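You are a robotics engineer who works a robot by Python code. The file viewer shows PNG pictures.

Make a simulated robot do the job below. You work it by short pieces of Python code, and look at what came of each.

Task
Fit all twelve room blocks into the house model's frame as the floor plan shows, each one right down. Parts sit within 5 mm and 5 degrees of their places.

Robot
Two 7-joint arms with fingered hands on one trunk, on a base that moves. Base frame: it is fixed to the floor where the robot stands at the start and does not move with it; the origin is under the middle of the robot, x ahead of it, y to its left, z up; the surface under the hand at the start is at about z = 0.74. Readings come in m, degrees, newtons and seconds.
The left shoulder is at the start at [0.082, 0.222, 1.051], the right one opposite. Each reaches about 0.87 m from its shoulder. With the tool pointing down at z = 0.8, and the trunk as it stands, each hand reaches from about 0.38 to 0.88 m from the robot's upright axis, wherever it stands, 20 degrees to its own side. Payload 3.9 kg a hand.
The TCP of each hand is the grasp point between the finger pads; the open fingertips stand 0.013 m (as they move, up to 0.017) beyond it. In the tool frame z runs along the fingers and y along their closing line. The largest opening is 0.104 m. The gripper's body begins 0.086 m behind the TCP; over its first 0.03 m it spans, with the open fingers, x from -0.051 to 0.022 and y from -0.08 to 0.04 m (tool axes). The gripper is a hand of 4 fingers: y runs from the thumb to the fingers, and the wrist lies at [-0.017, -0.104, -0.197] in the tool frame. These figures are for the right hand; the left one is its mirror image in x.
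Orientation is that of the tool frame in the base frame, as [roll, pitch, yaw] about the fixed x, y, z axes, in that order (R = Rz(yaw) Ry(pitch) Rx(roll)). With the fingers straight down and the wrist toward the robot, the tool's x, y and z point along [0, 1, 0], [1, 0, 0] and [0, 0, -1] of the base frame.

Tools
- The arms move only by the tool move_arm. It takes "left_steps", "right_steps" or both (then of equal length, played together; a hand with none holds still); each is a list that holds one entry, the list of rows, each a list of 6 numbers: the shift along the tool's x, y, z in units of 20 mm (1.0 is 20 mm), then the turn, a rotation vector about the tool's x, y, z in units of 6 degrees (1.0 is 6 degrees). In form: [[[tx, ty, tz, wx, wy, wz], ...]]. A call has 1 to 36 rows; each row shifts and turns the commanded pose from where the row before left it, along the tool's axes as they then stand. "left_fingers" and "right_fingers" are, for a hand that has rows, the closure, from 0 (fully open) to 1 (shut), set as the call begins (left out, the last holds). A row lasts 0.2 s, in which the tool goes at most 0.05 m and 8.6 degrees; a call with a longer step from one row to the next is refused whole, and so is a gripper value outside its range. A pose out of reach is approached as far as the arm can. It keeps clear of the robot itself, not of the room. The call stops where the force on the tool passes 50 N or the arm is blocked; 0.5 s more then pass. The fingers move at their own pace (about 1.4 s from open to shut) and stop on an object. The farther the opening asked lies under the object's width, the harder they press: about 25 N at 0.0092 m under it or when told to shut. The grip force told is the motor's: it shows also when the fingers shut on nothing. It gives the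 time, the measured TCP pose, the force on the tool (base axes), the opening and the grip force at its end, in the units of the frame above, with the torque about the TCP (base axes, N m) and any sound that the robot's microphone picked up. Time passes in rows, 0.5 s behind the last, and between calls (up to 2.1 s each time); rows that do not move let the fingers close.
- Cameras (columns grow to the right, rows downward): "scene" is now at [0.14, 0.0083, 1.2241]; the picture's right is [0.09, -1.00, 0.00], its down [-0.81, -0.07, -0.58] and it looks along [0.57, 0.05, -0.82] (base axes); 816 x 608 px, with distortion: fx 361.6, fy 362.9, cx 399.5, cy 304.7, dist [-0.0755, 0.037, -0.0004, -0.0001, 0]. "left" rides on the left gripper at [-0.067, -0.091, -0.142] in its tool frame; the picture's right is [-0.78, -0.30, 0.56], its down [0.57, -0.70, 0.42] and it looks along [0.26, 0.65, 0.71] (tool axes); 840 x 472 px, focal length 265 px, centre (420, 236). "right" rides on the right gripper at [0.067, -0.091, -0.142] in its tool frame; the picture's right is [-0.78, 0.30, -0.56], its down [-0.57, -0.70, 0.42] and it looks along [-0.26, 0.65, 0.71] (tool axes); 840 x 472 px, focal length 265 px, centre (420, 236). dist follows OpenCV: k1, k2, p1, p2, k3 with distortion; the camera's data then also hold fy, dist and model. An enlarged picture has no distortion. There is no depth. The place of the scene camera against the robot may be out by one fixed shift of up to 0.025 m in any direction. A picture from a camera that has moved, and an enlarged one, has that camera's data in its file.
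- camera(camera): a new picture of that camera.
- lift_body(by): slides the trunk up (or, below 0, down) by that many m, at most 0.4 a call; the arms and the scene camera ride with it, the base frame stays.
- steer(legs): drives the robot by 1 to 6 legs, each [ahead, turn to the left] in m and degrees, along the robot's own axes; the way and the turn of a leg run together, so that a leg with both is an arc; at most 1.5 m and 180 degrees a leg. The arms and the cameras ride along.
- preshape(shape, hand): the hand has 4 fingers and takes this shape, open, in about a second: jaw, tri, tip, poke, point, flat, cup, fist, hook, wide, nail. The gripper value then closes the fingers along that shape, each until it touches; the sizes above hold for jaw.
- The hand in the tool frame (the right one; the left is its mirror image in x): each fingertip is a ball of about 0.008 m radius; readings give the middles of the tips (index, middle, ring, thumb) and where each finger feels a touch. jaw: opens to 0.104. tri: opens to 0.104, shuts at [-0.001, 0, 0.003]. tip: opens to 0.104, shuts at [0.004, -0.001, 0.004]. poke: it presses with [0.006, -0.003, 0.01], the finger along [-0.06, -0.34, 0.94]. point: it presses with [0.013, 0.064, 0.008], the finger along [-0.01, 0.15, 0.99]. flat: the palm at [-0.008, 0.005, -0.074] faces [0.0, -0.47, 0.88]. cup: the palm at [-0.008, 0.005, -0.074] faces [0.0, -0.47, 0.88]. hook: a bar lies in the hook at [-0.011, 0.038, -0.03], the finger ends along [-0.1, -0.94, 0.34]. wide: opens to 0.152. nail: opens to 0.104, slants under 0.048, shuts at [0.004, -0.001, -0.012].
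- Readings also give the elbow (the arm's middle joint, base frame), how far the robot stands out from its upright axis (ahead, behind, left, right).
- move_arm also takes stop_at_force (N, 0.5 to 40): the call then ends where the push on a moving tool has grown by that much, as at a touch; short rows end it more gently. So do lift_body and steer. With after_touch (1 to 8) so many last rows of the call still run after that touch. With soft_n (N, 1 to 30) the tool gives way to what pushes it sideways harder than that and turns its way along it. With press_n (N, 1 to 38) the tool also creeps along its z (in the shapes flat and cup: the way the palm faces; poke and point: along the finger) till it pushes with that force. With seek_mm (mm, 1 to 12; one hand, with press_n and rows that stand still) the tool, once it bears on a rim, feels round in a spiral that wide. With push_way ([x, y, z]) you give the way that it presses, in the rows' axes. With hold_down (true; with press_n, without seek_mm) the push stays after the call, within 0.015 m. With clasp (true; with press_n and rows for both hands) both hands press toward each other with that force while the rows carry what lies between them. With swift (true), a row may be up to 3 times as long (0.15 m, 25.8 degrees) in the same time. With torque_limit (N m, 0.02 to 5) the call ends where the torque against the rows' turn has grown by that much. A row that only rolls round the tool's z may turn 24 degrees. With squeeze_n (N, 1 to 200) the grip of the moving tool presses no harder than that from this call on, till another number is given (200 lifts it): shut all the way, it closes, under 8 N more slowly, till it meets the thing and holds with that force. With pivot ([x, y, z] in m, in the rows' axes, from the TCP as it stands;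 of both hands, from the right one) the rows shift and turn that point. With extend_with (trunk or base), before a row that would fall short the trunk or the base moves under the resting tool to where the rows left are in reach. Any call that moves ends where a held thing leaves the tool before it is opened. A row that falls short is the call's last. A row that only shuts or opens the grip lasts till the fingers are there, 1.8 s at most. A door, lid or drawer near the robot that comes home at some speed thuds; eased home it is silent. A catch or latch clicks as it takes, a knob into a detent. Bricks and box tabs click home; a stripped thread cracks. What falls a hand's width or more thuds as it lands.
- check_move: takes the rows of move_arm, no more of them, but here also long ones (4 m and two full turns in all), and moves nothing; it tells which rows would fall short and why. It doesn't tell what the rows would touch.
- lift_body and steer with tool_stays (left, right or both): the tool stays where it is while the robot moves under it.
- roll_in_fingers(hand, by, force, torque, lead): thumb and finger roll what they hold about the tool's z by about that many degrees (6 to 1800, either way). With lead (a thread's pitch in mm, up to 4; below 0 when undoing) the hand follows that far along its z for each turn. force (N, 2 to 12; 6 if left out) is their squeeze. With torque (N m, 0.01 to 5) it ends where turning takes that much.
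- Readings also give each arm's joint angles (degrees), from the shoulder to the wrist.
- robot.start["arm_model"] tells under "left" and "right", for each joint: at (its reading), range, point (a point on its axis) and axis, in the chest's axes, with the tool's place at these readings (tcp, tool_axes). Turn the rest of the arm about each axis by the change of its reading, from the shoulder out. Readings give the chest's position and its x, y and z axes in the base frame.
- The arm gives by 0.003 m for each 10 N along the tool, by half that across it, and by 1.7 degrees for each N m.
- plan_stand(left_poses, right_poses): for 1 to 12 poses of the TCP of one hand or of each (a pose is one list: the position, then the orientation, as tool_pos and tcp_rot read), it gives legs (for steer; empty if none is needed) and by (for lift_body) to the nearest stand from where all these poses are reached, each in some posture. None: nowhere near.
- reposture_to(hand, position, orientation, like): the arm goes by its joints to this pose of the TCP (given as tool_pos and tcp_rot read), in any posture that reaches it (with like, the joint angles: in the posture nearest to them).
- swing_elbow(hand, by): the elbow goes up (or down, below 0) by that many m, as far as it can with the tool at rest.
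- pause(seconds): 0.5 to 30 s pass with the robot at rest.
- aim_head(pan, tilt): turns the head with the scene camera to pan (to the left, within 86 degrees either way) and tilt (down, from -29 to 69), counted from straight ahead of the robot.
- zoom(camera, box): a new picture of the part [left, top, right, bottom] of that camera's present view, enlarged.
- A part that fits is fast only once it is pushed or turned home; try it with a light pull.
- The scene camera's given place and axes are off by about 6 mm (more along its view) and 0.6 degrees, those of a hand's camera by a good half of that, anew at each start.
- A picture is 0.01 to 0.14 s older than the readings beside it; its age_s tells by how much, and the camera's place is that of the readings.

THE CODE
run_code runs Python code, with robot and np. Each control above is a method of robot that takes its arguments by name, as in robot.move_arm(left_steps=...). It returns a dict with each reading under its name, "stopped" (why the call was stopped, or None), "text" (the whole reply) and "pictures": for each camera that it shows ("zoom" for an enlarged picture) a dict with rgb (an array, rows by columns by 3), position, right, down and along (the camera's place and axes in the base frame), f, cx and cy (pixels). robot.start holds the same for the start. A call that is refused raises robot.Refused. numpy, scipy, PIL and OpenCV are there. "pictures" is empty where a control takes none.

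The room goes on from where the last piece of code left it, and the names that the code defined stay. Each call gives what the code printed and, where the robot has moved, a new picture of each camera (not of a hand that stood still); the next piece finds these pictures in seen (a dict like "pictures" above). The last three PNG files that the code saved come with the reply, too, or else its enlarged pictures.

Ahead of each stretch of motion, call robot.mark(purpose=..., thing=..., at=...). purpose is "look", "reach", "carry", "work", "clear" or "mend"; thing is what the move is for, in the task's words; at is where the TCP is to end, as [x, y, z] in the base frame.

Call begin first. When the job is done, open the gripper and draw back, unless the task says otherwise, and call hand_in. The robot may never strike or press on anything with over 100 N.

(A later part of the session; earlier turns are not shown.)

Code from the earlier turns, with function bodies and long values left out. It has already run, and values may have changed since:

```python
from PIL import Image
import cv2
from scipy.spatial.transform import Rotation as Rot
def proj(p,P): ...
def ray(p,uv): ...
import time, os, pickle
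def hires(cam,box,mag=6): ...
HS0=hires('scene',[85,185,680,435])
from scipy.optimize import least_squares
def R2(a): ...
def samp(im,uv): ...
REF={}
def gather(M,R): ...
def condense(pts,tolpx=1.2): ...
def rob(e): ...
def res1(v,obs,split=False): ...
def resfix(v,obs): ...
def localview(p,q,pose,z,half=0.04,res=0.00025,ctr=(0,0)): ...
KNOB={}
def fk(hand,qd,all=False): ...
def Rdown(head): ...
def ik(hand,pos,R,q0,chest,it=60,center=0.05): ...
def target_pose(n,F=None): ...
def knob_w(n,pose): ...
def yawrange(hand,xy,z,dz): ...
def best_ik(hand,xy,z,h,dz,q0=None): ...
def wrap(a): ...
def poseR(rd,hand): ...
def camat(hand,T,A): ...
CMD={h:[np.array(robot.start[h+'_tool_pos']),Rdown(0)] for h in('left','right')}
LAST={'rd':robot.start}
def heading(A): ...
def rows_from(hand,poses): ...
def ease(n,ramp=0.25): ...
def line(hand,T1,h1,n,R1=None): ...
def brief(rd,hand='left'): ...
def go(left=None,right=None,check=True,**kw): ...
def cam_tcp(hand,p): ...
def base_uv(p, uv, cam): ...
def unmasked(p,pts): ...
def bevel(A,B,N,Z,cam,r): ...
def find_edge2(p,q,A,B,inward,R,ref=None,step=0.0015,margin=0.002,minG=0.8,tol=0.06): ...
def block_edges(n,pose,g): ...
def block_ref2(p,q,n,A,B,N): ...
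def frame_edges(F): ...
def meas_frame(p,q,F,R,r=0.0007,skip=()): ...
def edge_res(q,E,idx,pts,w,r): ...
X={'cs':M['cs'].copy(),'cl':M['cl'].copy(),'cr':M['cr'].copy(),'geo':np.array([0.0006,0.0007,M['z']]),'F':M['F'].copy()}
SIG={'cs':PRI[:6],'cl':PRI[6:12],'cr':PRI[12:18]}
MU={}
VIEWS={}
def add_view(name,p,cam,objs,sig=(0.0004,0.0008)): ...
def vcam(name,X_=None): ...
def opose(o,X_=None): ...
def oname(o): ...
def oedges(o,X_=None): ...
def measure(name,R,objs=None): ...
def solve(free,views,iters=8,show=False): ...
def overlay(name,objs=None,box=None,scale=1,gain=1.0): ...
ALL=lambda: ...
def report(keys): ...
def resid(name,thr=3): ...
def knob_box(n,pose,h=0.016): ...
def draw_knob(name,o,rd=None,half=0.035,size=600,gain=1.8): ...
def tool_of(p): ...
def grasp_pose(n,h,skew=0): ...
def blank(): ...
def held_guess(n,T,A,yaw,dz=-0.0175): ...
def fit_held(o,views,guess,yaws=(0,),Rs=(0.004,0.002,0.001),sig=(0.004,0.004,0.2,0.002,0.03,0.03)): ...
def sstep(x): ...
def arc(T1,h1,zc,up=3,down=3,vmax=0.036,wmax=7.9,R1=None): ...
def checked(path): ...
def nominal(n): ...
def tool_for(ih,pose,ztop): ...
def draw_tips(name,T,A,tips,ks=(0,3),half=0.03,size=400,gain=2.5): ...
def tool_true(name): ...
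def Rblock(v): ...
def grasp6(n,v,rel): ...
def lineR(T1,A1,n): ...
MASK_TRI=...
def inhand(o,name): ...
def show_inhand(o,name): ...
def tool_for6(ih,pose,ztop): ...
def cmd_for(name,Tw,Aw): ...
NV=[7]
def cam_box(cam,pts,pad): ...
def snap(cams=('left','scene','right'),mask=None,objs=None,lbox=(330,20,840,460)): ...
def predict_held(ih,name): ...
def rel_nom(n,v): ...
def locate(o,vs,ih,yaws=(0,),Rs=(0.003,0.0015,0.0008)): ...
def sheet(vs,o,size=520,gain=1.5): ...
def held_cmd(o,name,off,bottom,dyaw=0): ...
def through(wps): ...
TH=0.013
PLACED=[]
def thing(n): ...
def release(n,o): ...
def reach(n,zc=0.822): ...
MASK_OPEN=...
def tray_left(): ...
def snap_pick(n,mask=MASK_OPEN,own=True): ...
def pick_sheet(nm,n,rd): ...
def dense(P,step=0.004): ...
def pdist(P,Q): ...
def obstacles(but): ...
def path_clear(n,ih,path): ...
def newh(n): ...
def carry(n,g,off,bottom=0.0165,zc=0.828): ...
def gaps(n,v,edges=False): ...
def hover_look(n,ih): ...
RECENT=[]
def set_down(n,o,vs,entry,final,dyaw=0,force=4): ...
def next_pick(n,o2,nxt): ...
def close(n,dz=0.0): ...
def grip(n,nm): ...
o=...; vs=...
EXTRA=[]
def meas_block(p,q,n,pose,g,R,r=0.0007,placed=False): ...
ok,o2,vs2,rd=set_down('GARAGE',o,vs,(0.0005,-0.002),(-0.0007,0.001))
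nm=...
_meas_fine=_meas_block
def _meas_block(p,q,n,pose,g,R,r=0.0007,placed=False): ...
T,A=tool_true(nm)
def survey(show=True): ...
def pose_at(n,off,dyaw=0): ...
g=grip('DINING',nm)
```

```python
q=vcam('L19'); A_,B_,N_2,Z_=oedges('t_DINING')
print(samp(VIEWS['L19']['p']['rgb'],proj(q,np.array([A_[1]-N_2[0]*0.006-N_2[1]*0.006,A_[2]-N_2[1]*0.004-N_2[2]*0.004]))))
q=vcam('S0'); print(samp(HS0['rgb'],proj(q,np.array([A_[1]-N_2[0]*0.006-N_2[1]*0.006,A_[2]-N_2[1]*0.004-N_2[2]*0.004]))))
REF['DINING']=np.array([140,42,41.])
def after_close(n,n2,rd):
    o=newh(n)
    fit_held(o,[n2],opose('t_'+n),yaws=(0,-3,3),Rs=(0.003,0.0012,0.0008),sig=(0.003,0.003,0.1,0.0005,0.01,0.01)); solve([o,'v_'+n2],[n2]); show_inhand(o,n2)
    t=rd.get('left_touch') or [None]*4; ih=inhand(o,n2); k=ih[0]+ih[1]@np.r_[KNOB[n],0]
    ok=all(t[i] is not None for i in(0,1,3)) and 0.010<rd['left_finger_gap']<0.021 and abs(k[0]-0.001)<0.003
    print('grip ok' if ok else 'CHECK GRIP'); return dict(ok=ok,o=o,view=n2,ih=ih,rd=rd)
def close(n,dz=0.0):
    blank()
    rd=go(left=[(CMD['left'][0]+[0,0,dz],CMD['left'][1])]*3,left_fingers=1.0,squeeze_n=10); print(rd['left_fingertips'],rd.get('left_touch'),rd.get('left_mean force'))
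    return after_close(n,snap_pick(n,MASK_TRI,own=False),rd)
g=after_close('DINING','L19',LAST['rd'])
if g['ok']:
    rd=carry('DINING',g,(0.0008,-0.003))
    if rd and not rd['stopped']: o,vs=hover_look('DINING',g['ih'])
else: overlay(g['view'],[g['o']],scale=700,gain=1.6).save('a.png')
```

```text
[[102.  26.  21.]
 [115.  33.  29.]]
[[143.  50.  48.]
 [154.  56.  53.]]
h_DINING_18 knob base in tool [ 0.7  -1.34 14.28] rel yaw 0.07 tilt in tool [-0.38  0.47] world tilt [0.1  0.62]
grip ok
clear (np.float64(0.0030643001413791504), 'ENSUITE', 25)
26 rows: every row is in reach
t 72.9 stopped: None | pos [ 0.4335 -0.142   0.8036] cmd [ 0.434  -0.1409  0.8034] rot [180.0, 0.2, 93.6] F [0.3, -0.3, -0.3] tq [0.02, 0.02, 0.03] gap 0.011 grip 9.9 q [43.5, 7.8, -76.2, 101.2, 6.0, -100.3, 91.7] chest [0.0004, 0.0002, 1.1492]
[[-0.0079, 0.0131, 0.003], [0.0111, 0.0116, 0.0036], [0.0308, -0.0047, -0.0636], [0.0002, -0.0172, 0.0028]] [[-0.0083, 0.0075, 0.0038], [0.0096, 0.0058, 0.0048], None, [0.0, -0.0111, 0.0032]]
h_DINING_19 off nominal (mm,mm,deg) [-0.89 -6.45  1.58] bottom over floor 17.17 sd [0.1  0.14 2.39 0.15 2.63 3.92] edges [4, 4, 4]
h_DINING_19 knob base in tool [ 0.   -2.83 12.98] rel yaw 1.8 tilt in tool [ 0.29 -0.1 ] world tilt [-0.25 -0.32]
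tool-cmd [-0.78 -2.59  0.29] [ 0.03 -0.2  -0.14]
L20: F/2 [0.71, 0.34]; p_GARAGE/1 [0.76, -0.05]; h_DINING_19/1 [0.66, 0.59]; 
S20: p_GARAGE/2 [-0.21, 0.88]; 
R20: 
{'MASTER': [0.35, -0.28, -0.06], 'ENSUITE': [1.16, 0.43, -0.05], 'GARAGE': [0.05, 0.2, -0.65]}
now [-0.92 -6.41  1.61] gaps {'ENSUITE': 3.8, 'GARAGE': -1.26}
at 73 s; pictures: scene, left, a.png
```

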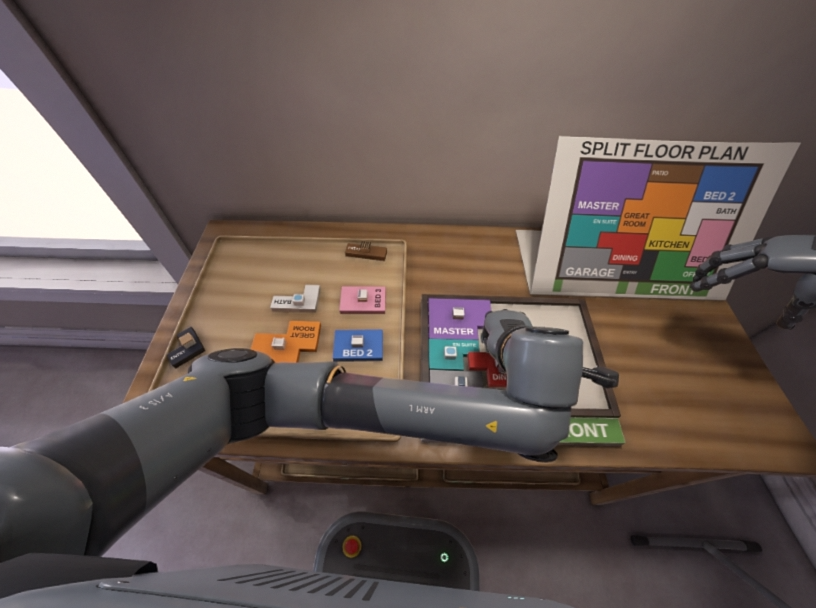

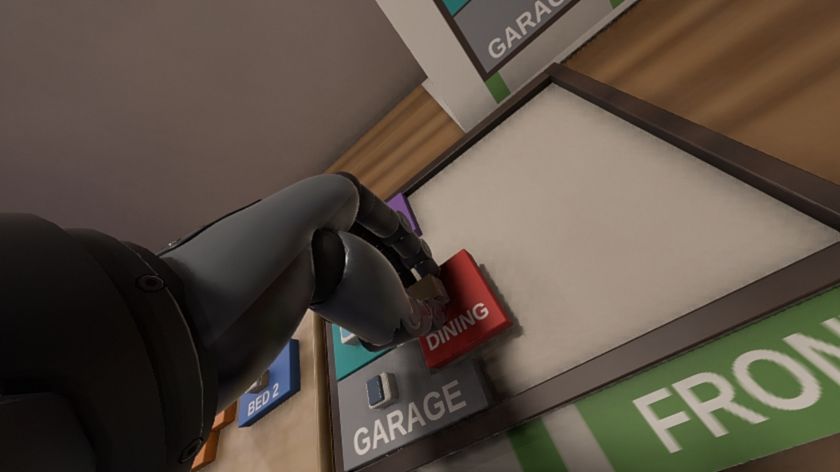

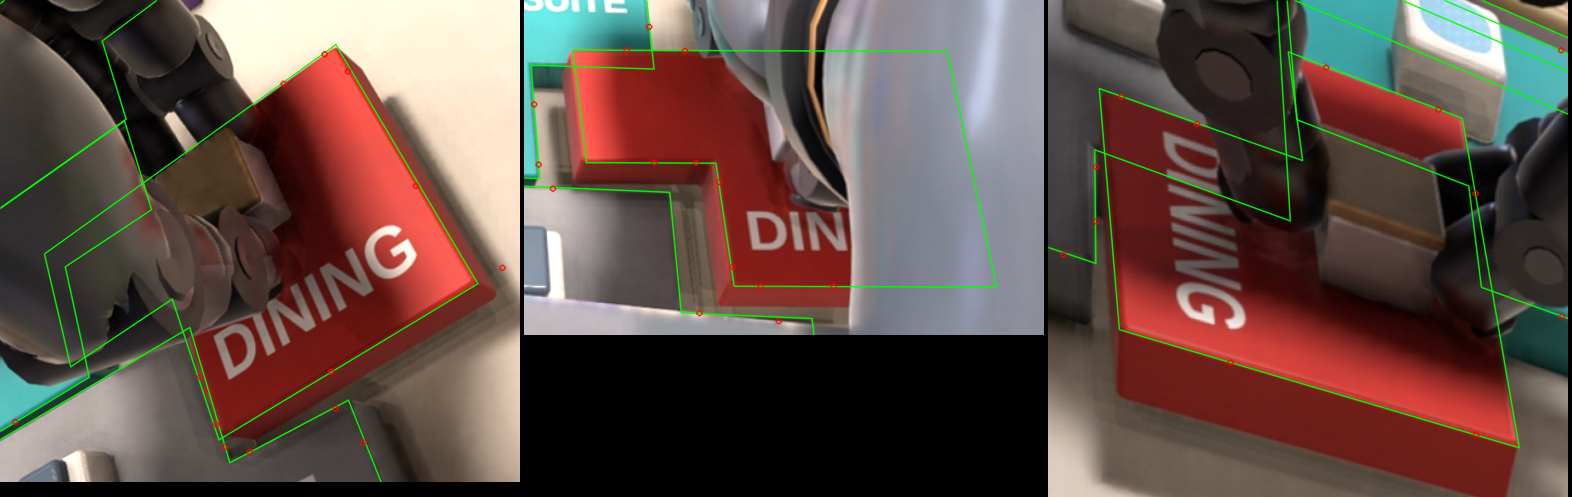

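```python
ok,o2,vs2,rd=set_down('DINING',o,vs,(0.0006,-0.003),(-0.0004,0.0009),dyaw=-0.2)
if ok:
    nm=next_pick('DINING',o2,'PATIO'); sv=survey()
```

```text
t 75.6 stopped: None | pos [ 0.4335 -0.1359  0.7869] cmd [ 0.434  -0.1339  0.7854] rot [-179.8, -0.4, 92.0] F [2.6, -3.2, 0.1] tq [-0.05, 0.01, 0.07] gap 0.0124 grip 10.0 q [43.0, 9.9, -77.7, 101.5, 6.2, -97.6, 91.4] chest [0.0009, -0.0003, 1.1483]
[[-0.0079, 0.0114, 0.0038], [0.0112, 0.0113, 0.0027], [0.0308, -0.0047, -0.0636], [0.0002, -0.0172, 0.0028]] [[-0.0077, 0.0078, 0.004], [0.0094, 0.0056, 0.0033], None, [-0.0003, -0.0111, 0.0032]]
h_DINING_20 off nominal (mm,mm,deg) [-1.12  1.2   0.13] bottom over floor 0.18 sd [0.14 0.19 2.77 0.2  2.71 5.65] edges [4, 4, 4]
h_DINING_20 knob base in tool [ 0.31 -2.48 13.21] rel yaw 2.09 tilt in tool [ 0.24 -0.08] world tilt [0.18 0.06]
tool-cmd [-1.89 -2.62  1.44] [ 0.14 -0.19 -0.08]
L21: h_DINING_20/3 [0.72, 0.71]; 
S21: p_GARAGE/0 [0.59, 0.01]; p_GARAGE/4 [0.48, 0.6]; 
R21: p_GARAGE/0 [-0.52, 0.78]; 
{'MASTER': [0.37, -0.26, -0.07], 'ENSUITE': [1.16, 0.51, -0.06], 'GARAGE': [0.04, 0.44, -0.53]}
now [-1.32  0.56  0.1 ] gaps {'ENSUITE': 0.89, 'GARAGE': -0.42}
SEATED 0.66
t 78.0 stopped: None | pos [ 0.4336 -0.1359  0.8125] cmd [ 0.434  -0.1339  0.8094] rot [-179.8, -0.4, 92.0] F [-0.1, 0.6, 0.1] tq [-0.02, 0.01, 0.02] gap 0.0382 grip 0.0 q [43.9, 9.6, -75.5, 103.8, 7.2, -100.6, 89.8] chest [0.0006, 0.0001, 1.1483]
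15 rows: every row is in reach
t 81.3 stopped: None | pos [0.6931 0.1264 0.7914] cmd [0.6933 0.1277 0.7894] rot [-179.8, -0.1, 86.9] F [0.6, 1.0, -0.4] tq [-0.01, -0.01, -0.02] gap 0.0382 grip 0.0 q [46.9, 36.8, -56.0, 82.2, 30.2, -60.2, 53.6] chest [0.0008, 0.0001, 1.1481]
L22 edges {'t_PATIO': 2} dv [-0.   0.3 -0.8 -0.2 -0.1 -0.1] tool-cmd [-1.54 -0.87  3.11] [ 0.25  0.12 -0.03]
L22: 
{'MASTER': [0.41, -0.42, -0.04], 'ENSUITE': [1.15, 0.36, -0.12], 'GARAGE': [-0.09, 0.6, -0.07], 'DINING': [-0.98, 1.32, 0.03]}
S23: 
R23:
at 81 s; pictures: scene, left, b.png, a.png
```

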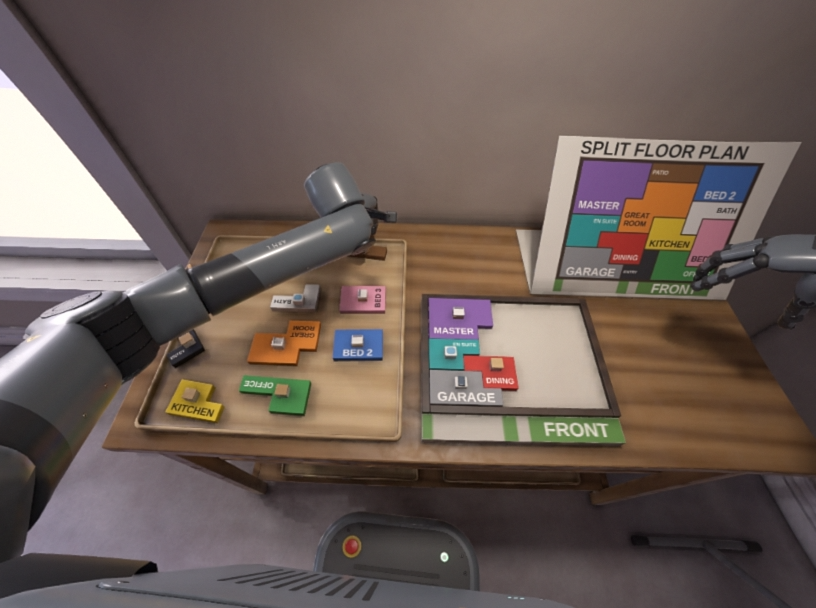

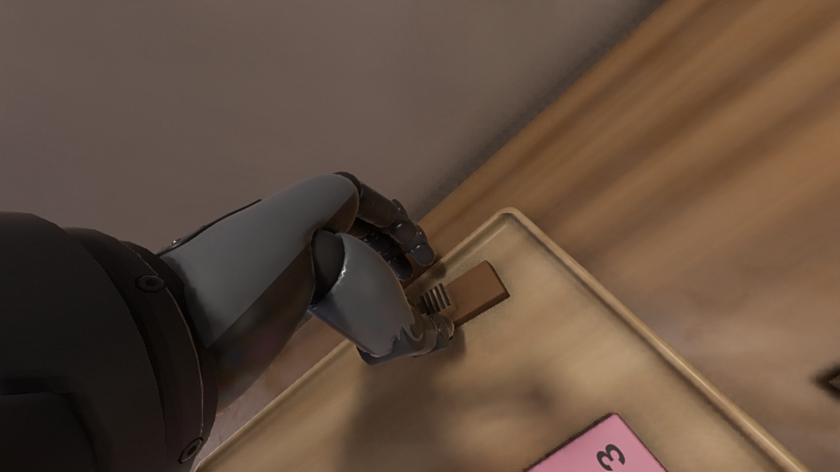

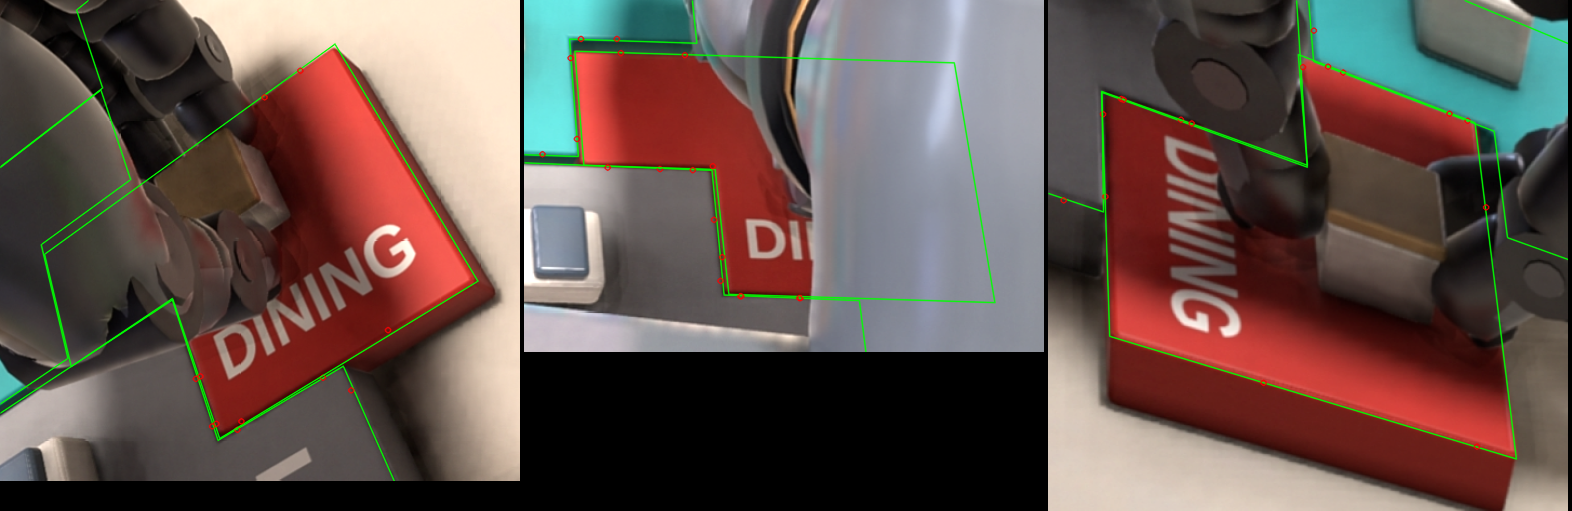

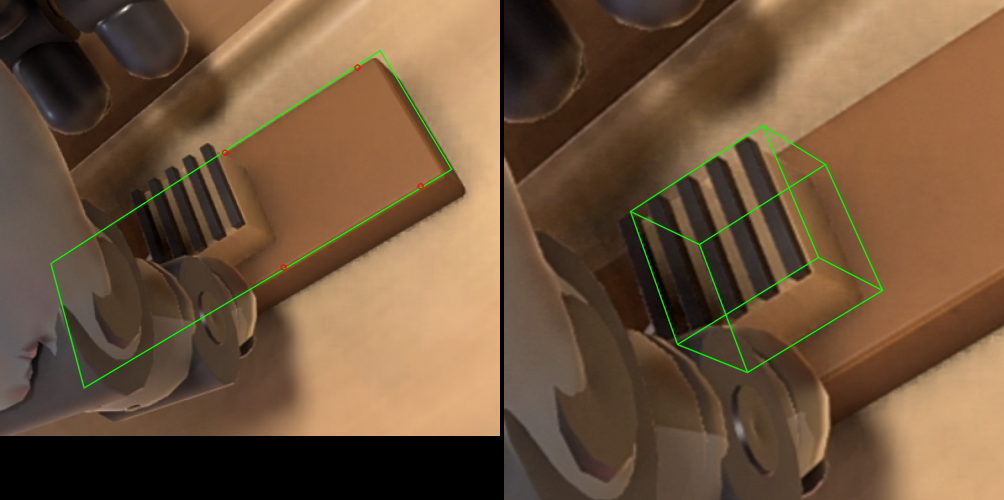

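```python
def score(v,objs=None):
    sc=0
    for o,(idx,pts,w) in VIEWS[v]['obs'].items():
        if objs and o not in objs: continue
        r=edge_res(vcam(v),oedges(o),idx,pts,w,X['geo'][1]); sc+=((np.linalg.norm(pts[:,0]-pts[:,1],axis=1)**0.5)/(1+(r**2).mean(1)/4)).sum()
    return sc
def align(nm):
    res=[]; starts=[X['v_'+nm].copy(),np.zeros(6)]+[np.r_[0.0012*np.cos(a),0.0012*np.sin(a),0,0,0,0] for a in np.arange(6)*np.pi/3]
    for s in starts:
        X['v_'+nm]=s.copy()
        for R in(0.0013,0.0008):
            measure(nm,R)
            if VIEWS[nm]['obs']: solve(['v_'+nm],[nm],iters=4)
        res.append((score(nm)-0.5*((X['v_'+nm]/SIG['v_'+nm])**2).sum(),X['v_'+nm].copy()))
    X['v_'+nm]=max(res,key=lambda r:r[0])[1]; measure(nm,0.0008)
    if VIEWS[nm]['obs']: solve(['v_'+nm],[nm],iters=4)
def snap_pick(n,mask=MASK_OPEN,own=True):
    k=NV[0]; NV[0]+=1; nm='L%d'%k; p=hires('left',[280,60,780,472],3); p['mask']=mask
    add_view(nm,p,'left',[t for t in tray_left() if own or t!='t_'+n],sig=(0.0008,0.0015))
    for R in(0.003,0.0012):
        measure(nm,R)
        if VIEWS[nm]['obs']: solve(['v_'+nm],[nm],iters=5)
    align(nm)
    T,A=tool_true(nm); print(nm,'edges',{o:len(v[0]) for o,v in VIEWS[nm]['obs'].items()},'dv',(X['v_'+nm]*1000).round(1),'tool-cmd',((T-CMD['left'][0])*1000).round(2),np.degrees(Rot.from_matrix(A@CMD['left'][1].T).as_rotvec()).round(2)); resid(nm)
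    return nm
nm=snap_pick('PATIO'); pick_sheet(nm,'PATIO',None); os.remove('b.png')
```

```text
L24 edges {'t_PATIO': 2} dv [-0.   0.3 -0.8 -0.2 -0.1 -0.1] tool-cmd [-1.55 -0.87  3.13] [ 0.25  0.12 -0.03]
L24:
at 81 s; pictures: a.png
```

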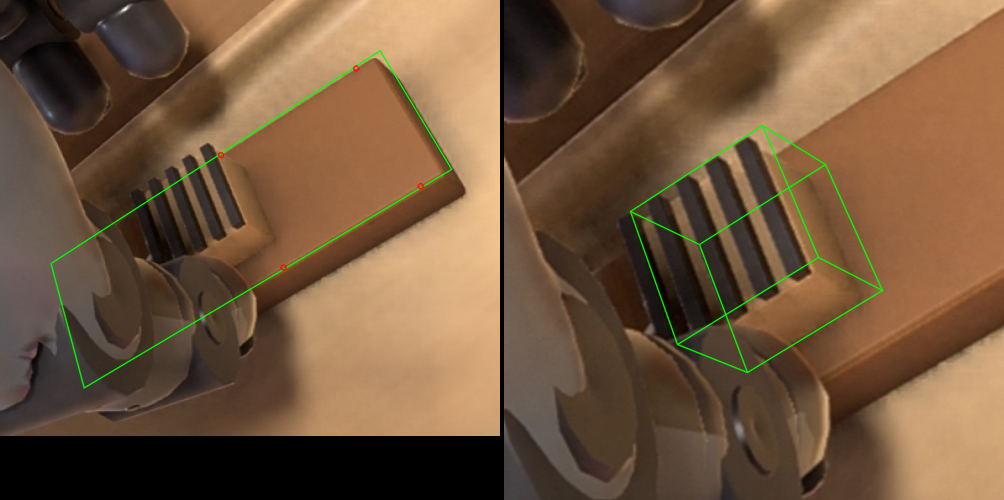

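```python
_meas_two=_meas_block
def _meas_block(p,q,n,pose,g,R,r=0.0007,placed=False):
    o=_meas_two(p,q,n,pose,g,R,r,placed)
    if R>=0.002 or placed: return o
    A,B,N,Z=block_edges(n,pose,g); a=bevel(A,B,N,Z,q['position'],r)[1]
    if not o: return o
    for i in np.where((a>0)&(a*TH<0.0018))[0]:
        d=np.linalg.norm((A[i]+B[i])/2-q['position']); h=TH-0.0005
        pts=find_edge2(p,q,A[i]-Z[i]*h,B[i]-Z[i]*h,-N[i],R,ref=None,minG=2.5)
        if len(pts)<6: continue
        rr=ray(q,pts); t=((A[i]-Z[i]*h-q['position'])@Z[i])/(rr@Z[i]); pts=proj(q,q['position']+rr*t[:,None]+Z[i]*h)
        c=condense(pts,max(0.8,0.00015*q['f']/d))
        if c is None or c[1]<6 or c[1]<0.6*len(pts): continue
        o.append((i,c[0],0.4*min(1,c[1]/14)**.5/np.hypot(0.00012/d,0.5/q['f'])))
    return o
align(nm); T,A=tool_true(nm); print({o:v[0] for o,v in VIEWS[nm]['obs'].items()},(X['v_'+nm]*1000).round(1),((T-CMD['left'][0])*1000).round(2))
pick_sheet(nm,'PATIO',None); os.rename('a.png','b.png')
if len(VIEWS[nm]['obs']['t_PATIO'][0])>=3:
    GZ=0.0158
    g=grip('PATIO',nm)
    if g and g['ok']:
        OFF=np.array([-0.001,-0.002,0.0008])
        rd=carry('PATIO',g,(-0.003,-0.003))
        if rd and not rd['stopped']: o,vs=hover_look('PATIO',g['ih'])
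    elif g: overlay(g['view'],[g['o']],scale=700,gain=1.6).save('a.png')
```

```text
{'t_PATIO': array([0, 2, 1])} [ 0.7 -0.2 -0.9  0.2  0.4 -0.3] [-1.55 -1.86  3.  ]
t 82.5 stopped: None | pos [0.6942 0.1285 0.7736] cmd [0.694  0.1295 0.771 ] rot [-180.0, 0.3, 87.1] F [-0.5, 0.2, 0.7] tq [0.0, -0.01, 0.03] gap 0.0382 grip 0.1 q [46.5, 36.5, -57.7, 80.3, 29.8, -57.3, 54.6] chest [0.0002, -0.0002, 1.1475]
t 84.4 stopped: None | pos [0.6941 0.1285 0.7736] cmd [0.694  0.1295 0.771 ] rot [-180.0, 0.3, 87.1] F [0.4, -0.3, 0.2] tq [0.02, 0.01, -0.01] gap 0.0146 grip 10.0 q [46.5, 36.5, -57.7, 80.3, 29.7, -57.3, 54.6] chest [0.0002, -0.0002, 1.1475]
[[-0.0078, 0.0113, 0.0042], [0.0115, 0.0117, 0.0042], [0.0303, -0.0065, -0.0601], [-0.0001, -0.019, 0.0025]] [[-0.0088, 0.0072, 0.0042], [0.0099, 0.0064, 0.0024], None, [0.0, -0.011, 0.0019]] [0.2, -0.16, 0.1]
L25 edges {} dv [0. 0. 0. 0. 0. 0.] tool-cmd [-1.44 -1.76  1.08] [ 0.08  0.17 -0.03]
L25: 
h_PATIO_21 knob base in tool [ 0.77 -2.42 14.39] rel yaw 0.58 tilt in tool [-0.21  0.23] world tilt [0.09 0.26]
grip ok
clear (0.0035465292970781347, 'MASTER', 16)
17 rows: every row is in reach
t 88.2 stopped: None | pos [ 0.559  -0.1835  0.8034] cmd [ 0.5608 -0.1819  0.8036] rot [-179.9, 0.0, 92.9] F [0.0, -0.6, -0.4] tq [-0.02, 0.01, -0.02] gap 0.0148 grip 10.4 q [57.3, -1.0, -70.4, 71.4, 16.2, -83.5, 84.7] chest [0.0005, -0.0005, 1.1486]
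[[-0.0078, 0.0113, 0.0042], [0.0115, 0.0117, 0.0042], [0.0305, -0.0039, -0.0643], [-0.0001, -0.019, 0.0025]] [[-0.008, 0.0069, 0.0041], [0.0098, 0.0066, 0.0037], None, [-0.0005, -0.0116, 0.0012]]
h_PATIO_22 off nominal (mm,mm,deg) [-4.9  -1.79  2.03] bottom over floor 17.8 sd [ 0.32  0.31  9.83  0.4  12.5   8.22] edges [3, 2, 3]
h_PATIO_22 knob base in tool [ 1.65 -3.33 12.63] rel yaw 3.05 tilt in tool [-1.77  3.28] world tilt [1.69 3.42]
tool-cmd [-2.   -1.79  0.32] [ 0.08  0.05 -0.38]
L26: 
S26: 
R26: 
{'MASTER': [0.4, -0.33, -0.04], 'ENSUITE': [1.11, 0.44, -0.11], 'GARAGE': [-0.17, 0.69, -0.02], 'DINING': [-1.01, 1.5, 0.06]}
now [-4.89 -1.68  2.07] gaps {'MASTER': 1.82, 'wall0': 4.42}
at 88 s; pictures: scene, left, b.png, n.png, a.png
```

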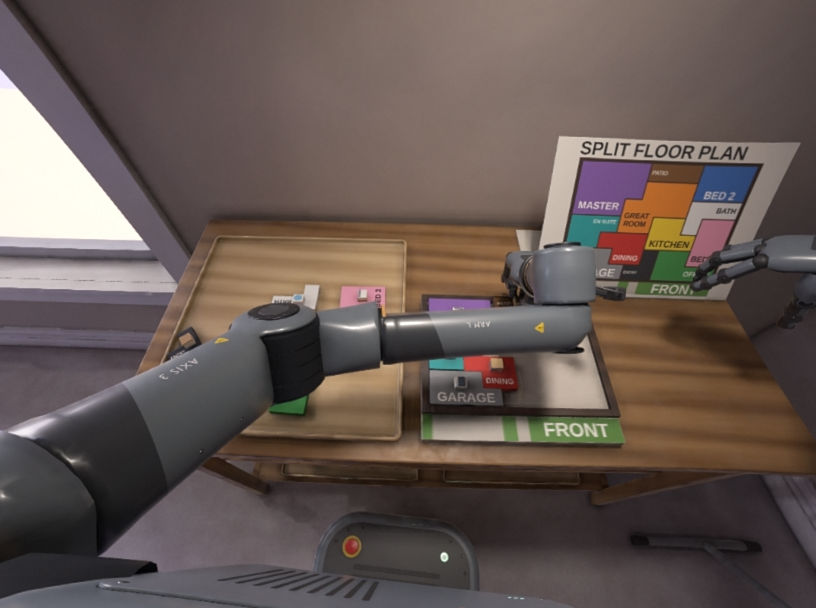

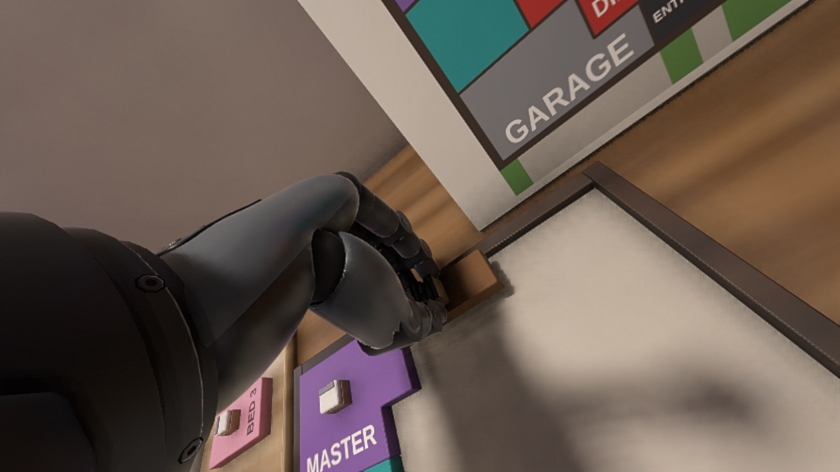

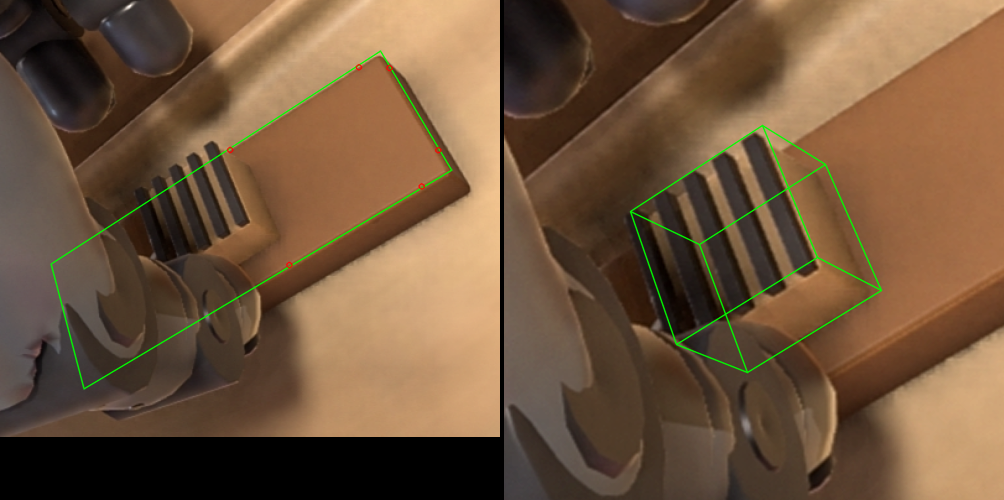

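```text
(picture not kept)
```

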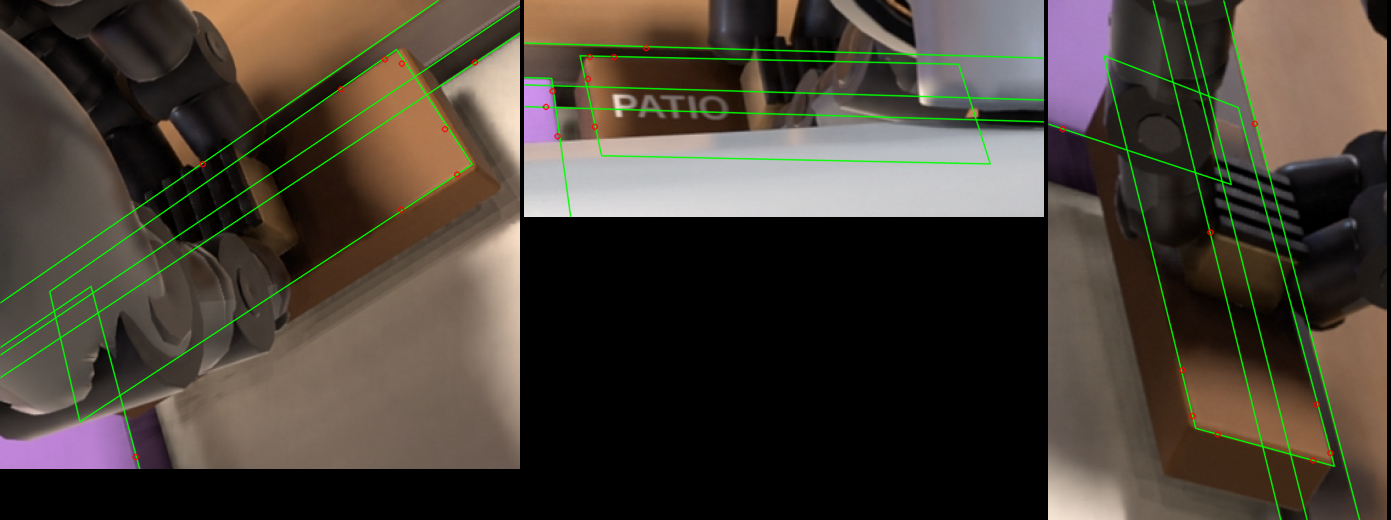

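```python
def crop_at(name,P,half,size=500,gain=1.8,objs=()):
    V=VIEWS[name]; q=vcam(name); c=proj(q,P); rr=half*q['f']/((P-q['position'])@q['along'])
    s=size/(2*rr); Mx=np.array([[s,0,size/2-s*c[0]],[0,s,size/2-s*c[1]]])
    im=np.clip(cv2.warpAffine(V['p']['rgb'],Mx,(size,size),flags=cv2.INTER_CUBIC)*float(gain),0,255).astype(np.uint8)
    for v,n in objs:
        A=block_edges(n,v,X['geo'][0])[0]
        for P_,col in((A,(0,255,0)),(A-Rblock(v)[:,2]*TH,(0,200,255))):
            for u in proj(q,P_)@Mx[:,:2].T+Mx[:,2]: cv2.circle(im,tuple((u*16).astype(int).tolist()),32,col,1,cv2.LINE_AA,4)
    return im,Mx
vp=predict_held(g['ih'],vs[0]); print(rel_nom('PATIO',vp),vp,X[o])
Pend=block_edges('PATIO',vp,0.0005)[0][1:3].mean(0); Pl=block_edges('PATIO',vp,0.0005)[0][[0,3]].mean(0)
v25=X[g['o']]; P25=block_edges('PATIO',v25,0.0005)[0][1:3].mean(0)
top=[crop_at('L25',P25,0.028,objs=[(v25,'PATIO')])[0],crop_at(vs[0],Pend,0.028,objs=[(vp,'PATIO')])[0],crop_at(vs[2],Pend,0.028,objs=[(vp,'PATIO')])[0]]
Image.fromarray(np.hstack(top)).save('a.png'); os.remove('b.png')
Image.fromarray(np.hstack([crop_at(vs[1],Pl,0.028,objs=[(vp,'PATIO')])[0],crop_at(vs[2],Pl,0.028,gain=2.5,objs=[(vp,'PATIO')])[0]])).save('c.png')
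```

```text
[-4.02 -2.66 -0.38] [ 0.5561 -0.1828  0.0601  0.7896  0.0049  0.0052] [ 0.5552 -0.1818  0.103   0.7913  0.0308  0.0591]
at 88 s; pictures: a.png, c.png
```

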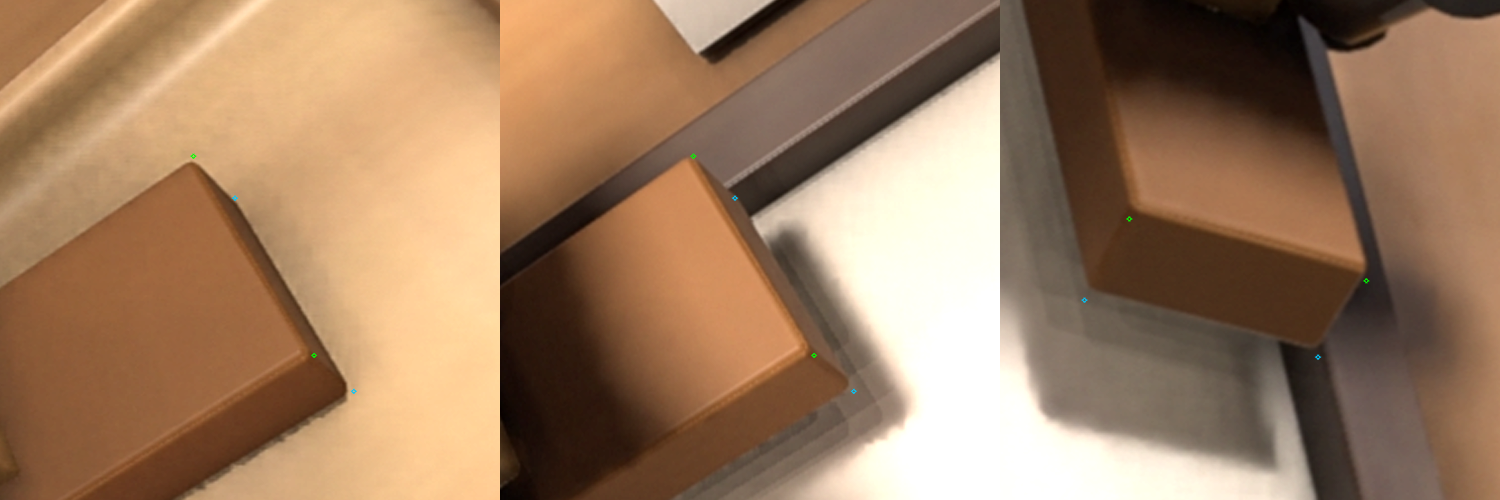

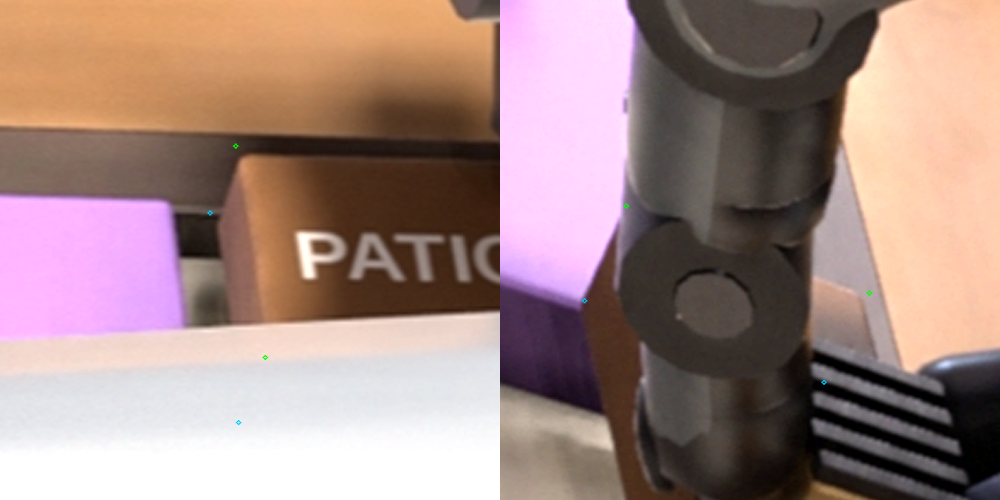

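```python
def back(name,P,half,uv,size=500):
    Mx=crop_at(name,P,half,size)[1]; return (np.array(uv,float)-Mx[:,2])/Mx[0,0]
pts=[(vs[0],1,0,back(vs[0],Pend,0.028,(193,153))),(vs[0],2,0,back(vs[0],Pend,0.028,(308,349))),(vs[0],2,1,back(vs[0],Pend,0.028,(352,386))),
 (vs[2],2,0,back(vs[2],Pend,0.028,(135,210))),(vs[2],1,0,back(vs[2],Pend,0.028,(367,271))),(vs[2],2,1,back(vs[2],Pend,0.028,(90,289))),(vs[2],1,1,back(vs[2],Pend,0.028,(321,349))),
 (vs[1],0,0,back(vs[1],Pl,0.028,(241,154))),(vs[1],0,1,back(vs[1],Pl,0.028,(216,220))),(vs[2],0,0,back(vs[2],Pl,0.028,(361,290)))]
def rs(v):
    A=block_edges('PATIO',v,0.0005)[0]; r=[]
    for nm_,i,b,uv in pts:
        q=vcam(nm_); P=A[i]-b*TH*Rblock(v)[:,2]; r.append((proj(q,P)-uv)/q['f']*((P-q['position'])@q['along'])/0.0003)
    return np.r_[np.ravel(r),v[4:]/0.02]
r=least_squares(rs,vp,x_scale=0.01); print(rel_nom('PATIO',r.x),(r.x[3]-X['zp'][0])*1000,np.degrees(r.x[4:]),(r.fun*0.3).round(2))
X[o]=r.x.copy(); show_inhand(o,vs[0]); blank()
for f in('a.png','c.png'): os.remove(f)
```

```text
[-4.7  -2.98  0.11] 17.234113261139107 [-0.6786  1.0547] [-0.34 -0.19  0.41  0.    0.28  0.01 -0.08 -0.23  0.32  0.03 -0.24  0.19 -0.1   0.02 -0.26 -0.19 -0.11  0.06  0.03 -0.05 -0.18  0.28]
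h_PATIO_22 knob base in tool [ 0.44 -3.09 13.28] rel yaw 1.07 tilt in tool [0.71 1.04] world tilt [-0.68  1.05]
at 88 s; pictures: n.png
```

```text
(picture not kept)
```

```python
def locate(o,vs,ih,yaws=(0,),Rs=(0.003,0.0012,0.0008),sig=(0.002,0.002,0.03,0.0012,0.012,0.012)):
    s=fit_held(o,vs,predict_held(ih,vs[0]),yaws=yaws,Rs=Rs,sig=sig)
    s=solve([o]+['v_'+v for v in vs],vs,iters=6)[o]
    print(o,'off nominal (mm,mm,deg)',rel_nom(oname(o),X[o]),'bottom over floor',round((X[o][3]-TH-X['F'][7])*1000,2),'sd',(s*1000).round(2),'edges',[len(VIEWS[v]['obs'].get(o,[[]])[0]) for v in vs])
    show_inhand(o,vs[0]); T,A=tool_true(vs[0]); print('tool-cmd',((T-CMD['left'][0])*1000).round(2),np.degrees(Rot.from_matrix(A@CMD['left'][1].T).as_rotvec()).round(2))
    for v in vs: resid(v)
ok,o2,vs2,rd=set_down('PATIO',o,vs,(-0.002,-0.002),(0.0011,0.0005))
OFF=np.array([-0.0008,0,0.0012])
if ok:
    nm=next_pick('PATIO',o2,'GREAT'); sv=survey()
```

```text
t 90.4 stopped: None | pos [ 0.5649 -0.1798  0.7874] cmd [ 0.5661 -0.1782  0.7857] rot [179.2, -0.6, 93.0] F [-0.5, 0.3, 0.3] tq [-0.02, 0.0, 0.01] gap 0.0147 grip 9.9 q [56.6, -1.4, -71.8, 68.8, 14.8, -81.1, 85.2] chest [0.0004, -0.0005, 1.1486]
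[[-0.0078, 0.0113, 0.0042], [0.0115, 0.0117, 0.0042], [0.0305, -0.0039, -0.0643], [-0.0001, -0.019, 0.0025]] [[-0.0079, 0.0071, 0.0041], [0.0099, 0.0055, 0.0029], None, [0.0006, -0.012, 0.0025]]
h_PATIO_23 off nominal (mm,mm,deg) [ 2.37 -0.69  0.09] bottom over floor -1.47 sd [ 0.5   0.29  8.25  0.76 10.61  8.56] edges [3, 2, 2]
h_PATIO_23 knob base in tool [-0.58 -1.63 15.3 ] rel yaw 1.05 tilt in tool [0.67 2.36] world tilt [-0.14  1.42]
tool-cmd [-2.2  -1.92  1.72] [-0.03  0.15 -0.29]
L27: p_MASTER/1 [0.71, 0.59]; 
S27: 
R27: p_DINING/0 [0.85, 0.89]; 
{'MASTER': [0.38, -0.31, -0.03], 'ENSUITE': [1.11, 0.44, -0.09], 'GARAGE': [-0.2, 0.68, -0.01], 'DINING': [-1.07, 1.46, 0.02]}
now [ 2.38 -0.7   0.09] gaps {'MASTER': 1.32, 'wall0': -1.39}
CHECK SEAT -1.48
at 90 s; pictures: scene, left, a.png
```

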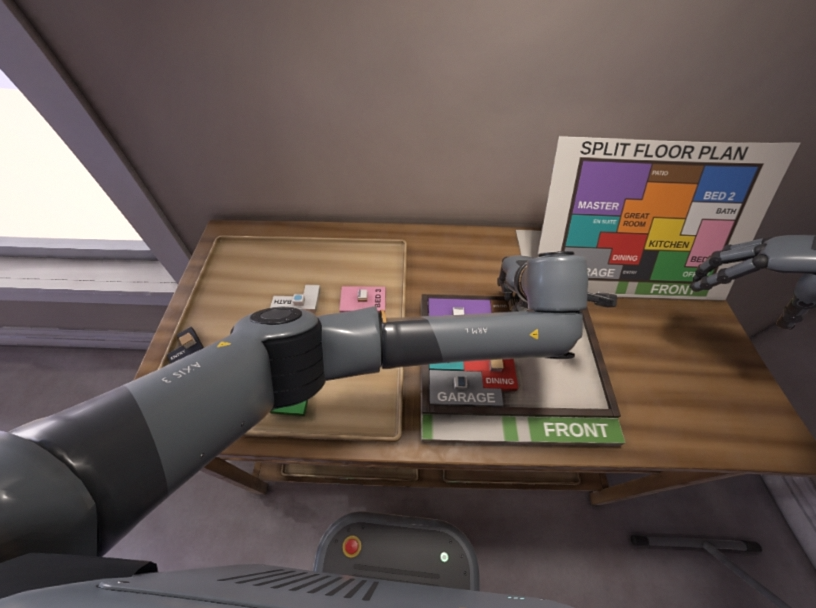

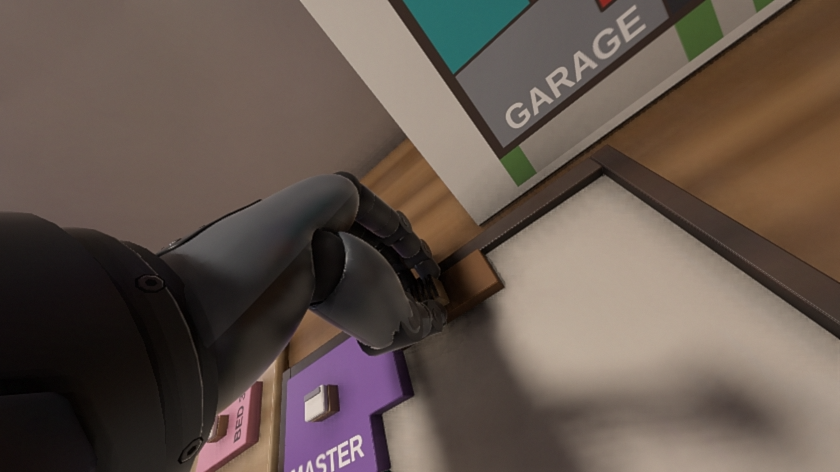

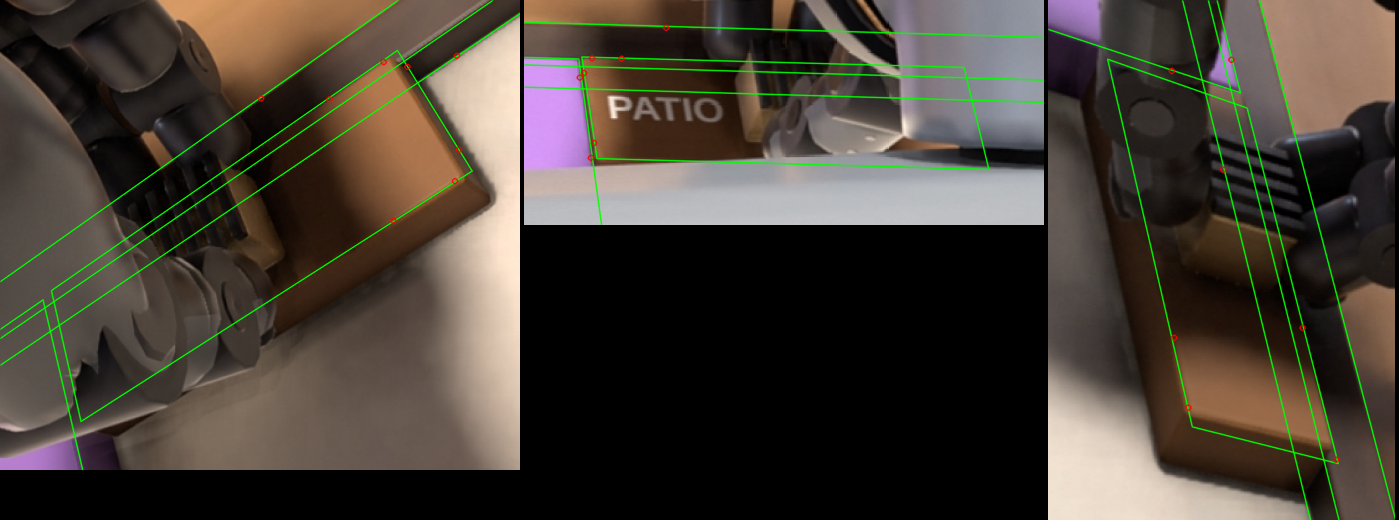

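```python
ih=inhand(o,vs[0]); vp=predict_held(ih,vs2[0]); print(rel_nom('PATIO',vp),(vp[3]-X['zp'][0])*1000,np.degrees(vp[4:]))
Pend=block_edges('PATIO',vp,0.0005)[0][1:3].mean(0); Pl=block_edges('PATIO',vp,0.0005)[0][[0,3]].mean(0)
Image.fromarray(np.hstack([crop_at(vs2[0],Pend,0.028,400,objs=[(vp,'PATIO')])[0],crop_at(vs2[2],Pend,0.028,400,objs=[(vp,'PATIO')])[0],crop_at(vs2[1],Pl,0.028,400,objs=[(vp,'PATIO')])[0]])).save('a.png')
```

```text
[0.93 0.32 0.09] 0.5530702569372936 [-0.1147  0.1014]
at 90 s; pictures: a.png
```

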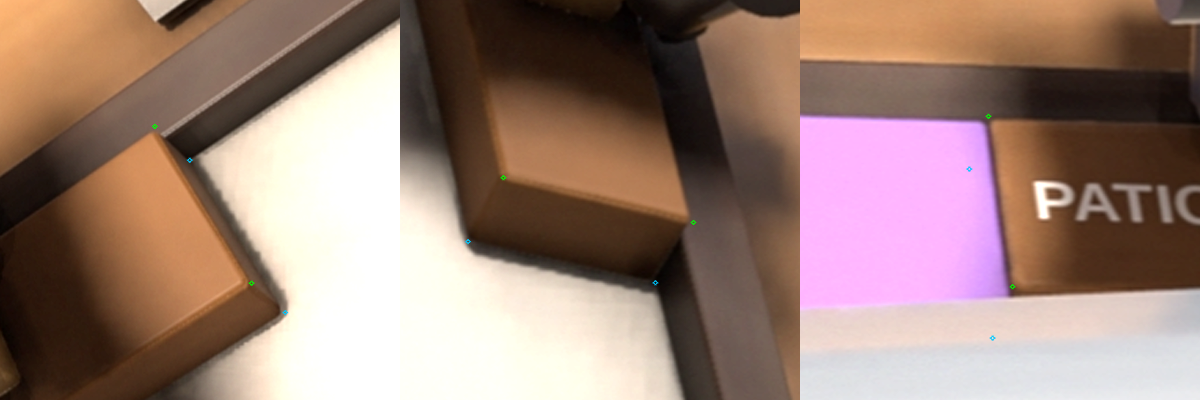

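```python
X[o2]=vp.copy(); X[o2][0]-=0.0004
nm=next_pick('PATIO',o2,'GREAT'); os.remove('b.png'); sv=survey()
```

```text
t 92.9 stopped: None | pos [ 0.5653 -0.1794  0.8115] cmd [ 0.5661 -0.1782  0.8097] rot [179.2, -0.6, 93.0] F [0.1, 0.4, -0.5] tq [0.04, 0.0, -0.03] gap 0.0376 grip 0.1 q [58.2, -0.2, -70.5, 72.0, 16.3, -83.9, 84.5] chest [0.0005, -0.0003, 1.1485]
18 rows: every row is in reach
t 96.8 stopped: None | pos [0.4406 0.2501 0.792 ] cmd [0.4416 0.2513 0.7898] rot [180.0, -0.3, -176.5] F [0.1, -0.3, 0.1] tq [-0.03, -0.01, -0.02] gap 0.0376 grip 0.0 q [53.4, 63.8, -79.9, 125.4, 57.6, -109.9, 169.1] chest [0.0005, -0.0002, 1.1484]
L28 edges {'t_BED2': 2, 't_BATH': 6, 't_GREAT': 7, 't_ENTRY': 3, 't_OFFICE': 3} dv [ 1.   0.4  1.   0.6  1.  -0.1] tool-cmd [-0.72  1.2   2.93] [ 0.11  0.16 -0.39]
L28: t_GREAT/7 [0.77, 0.55]; 
{'MASTER': [0.35, -0.29, 0.03], 'ENSUITE': [1.11, 0.42, -0.12], 'GARAGE': [-0.15, 0.66, -0.04], 'DINING': [-0.99, 1.43, 0.03], 'PATIO': [0.76, 0.46, 0.07]}
S29: 
R29:
at 97 s; pictures: scene, left, a.png
```

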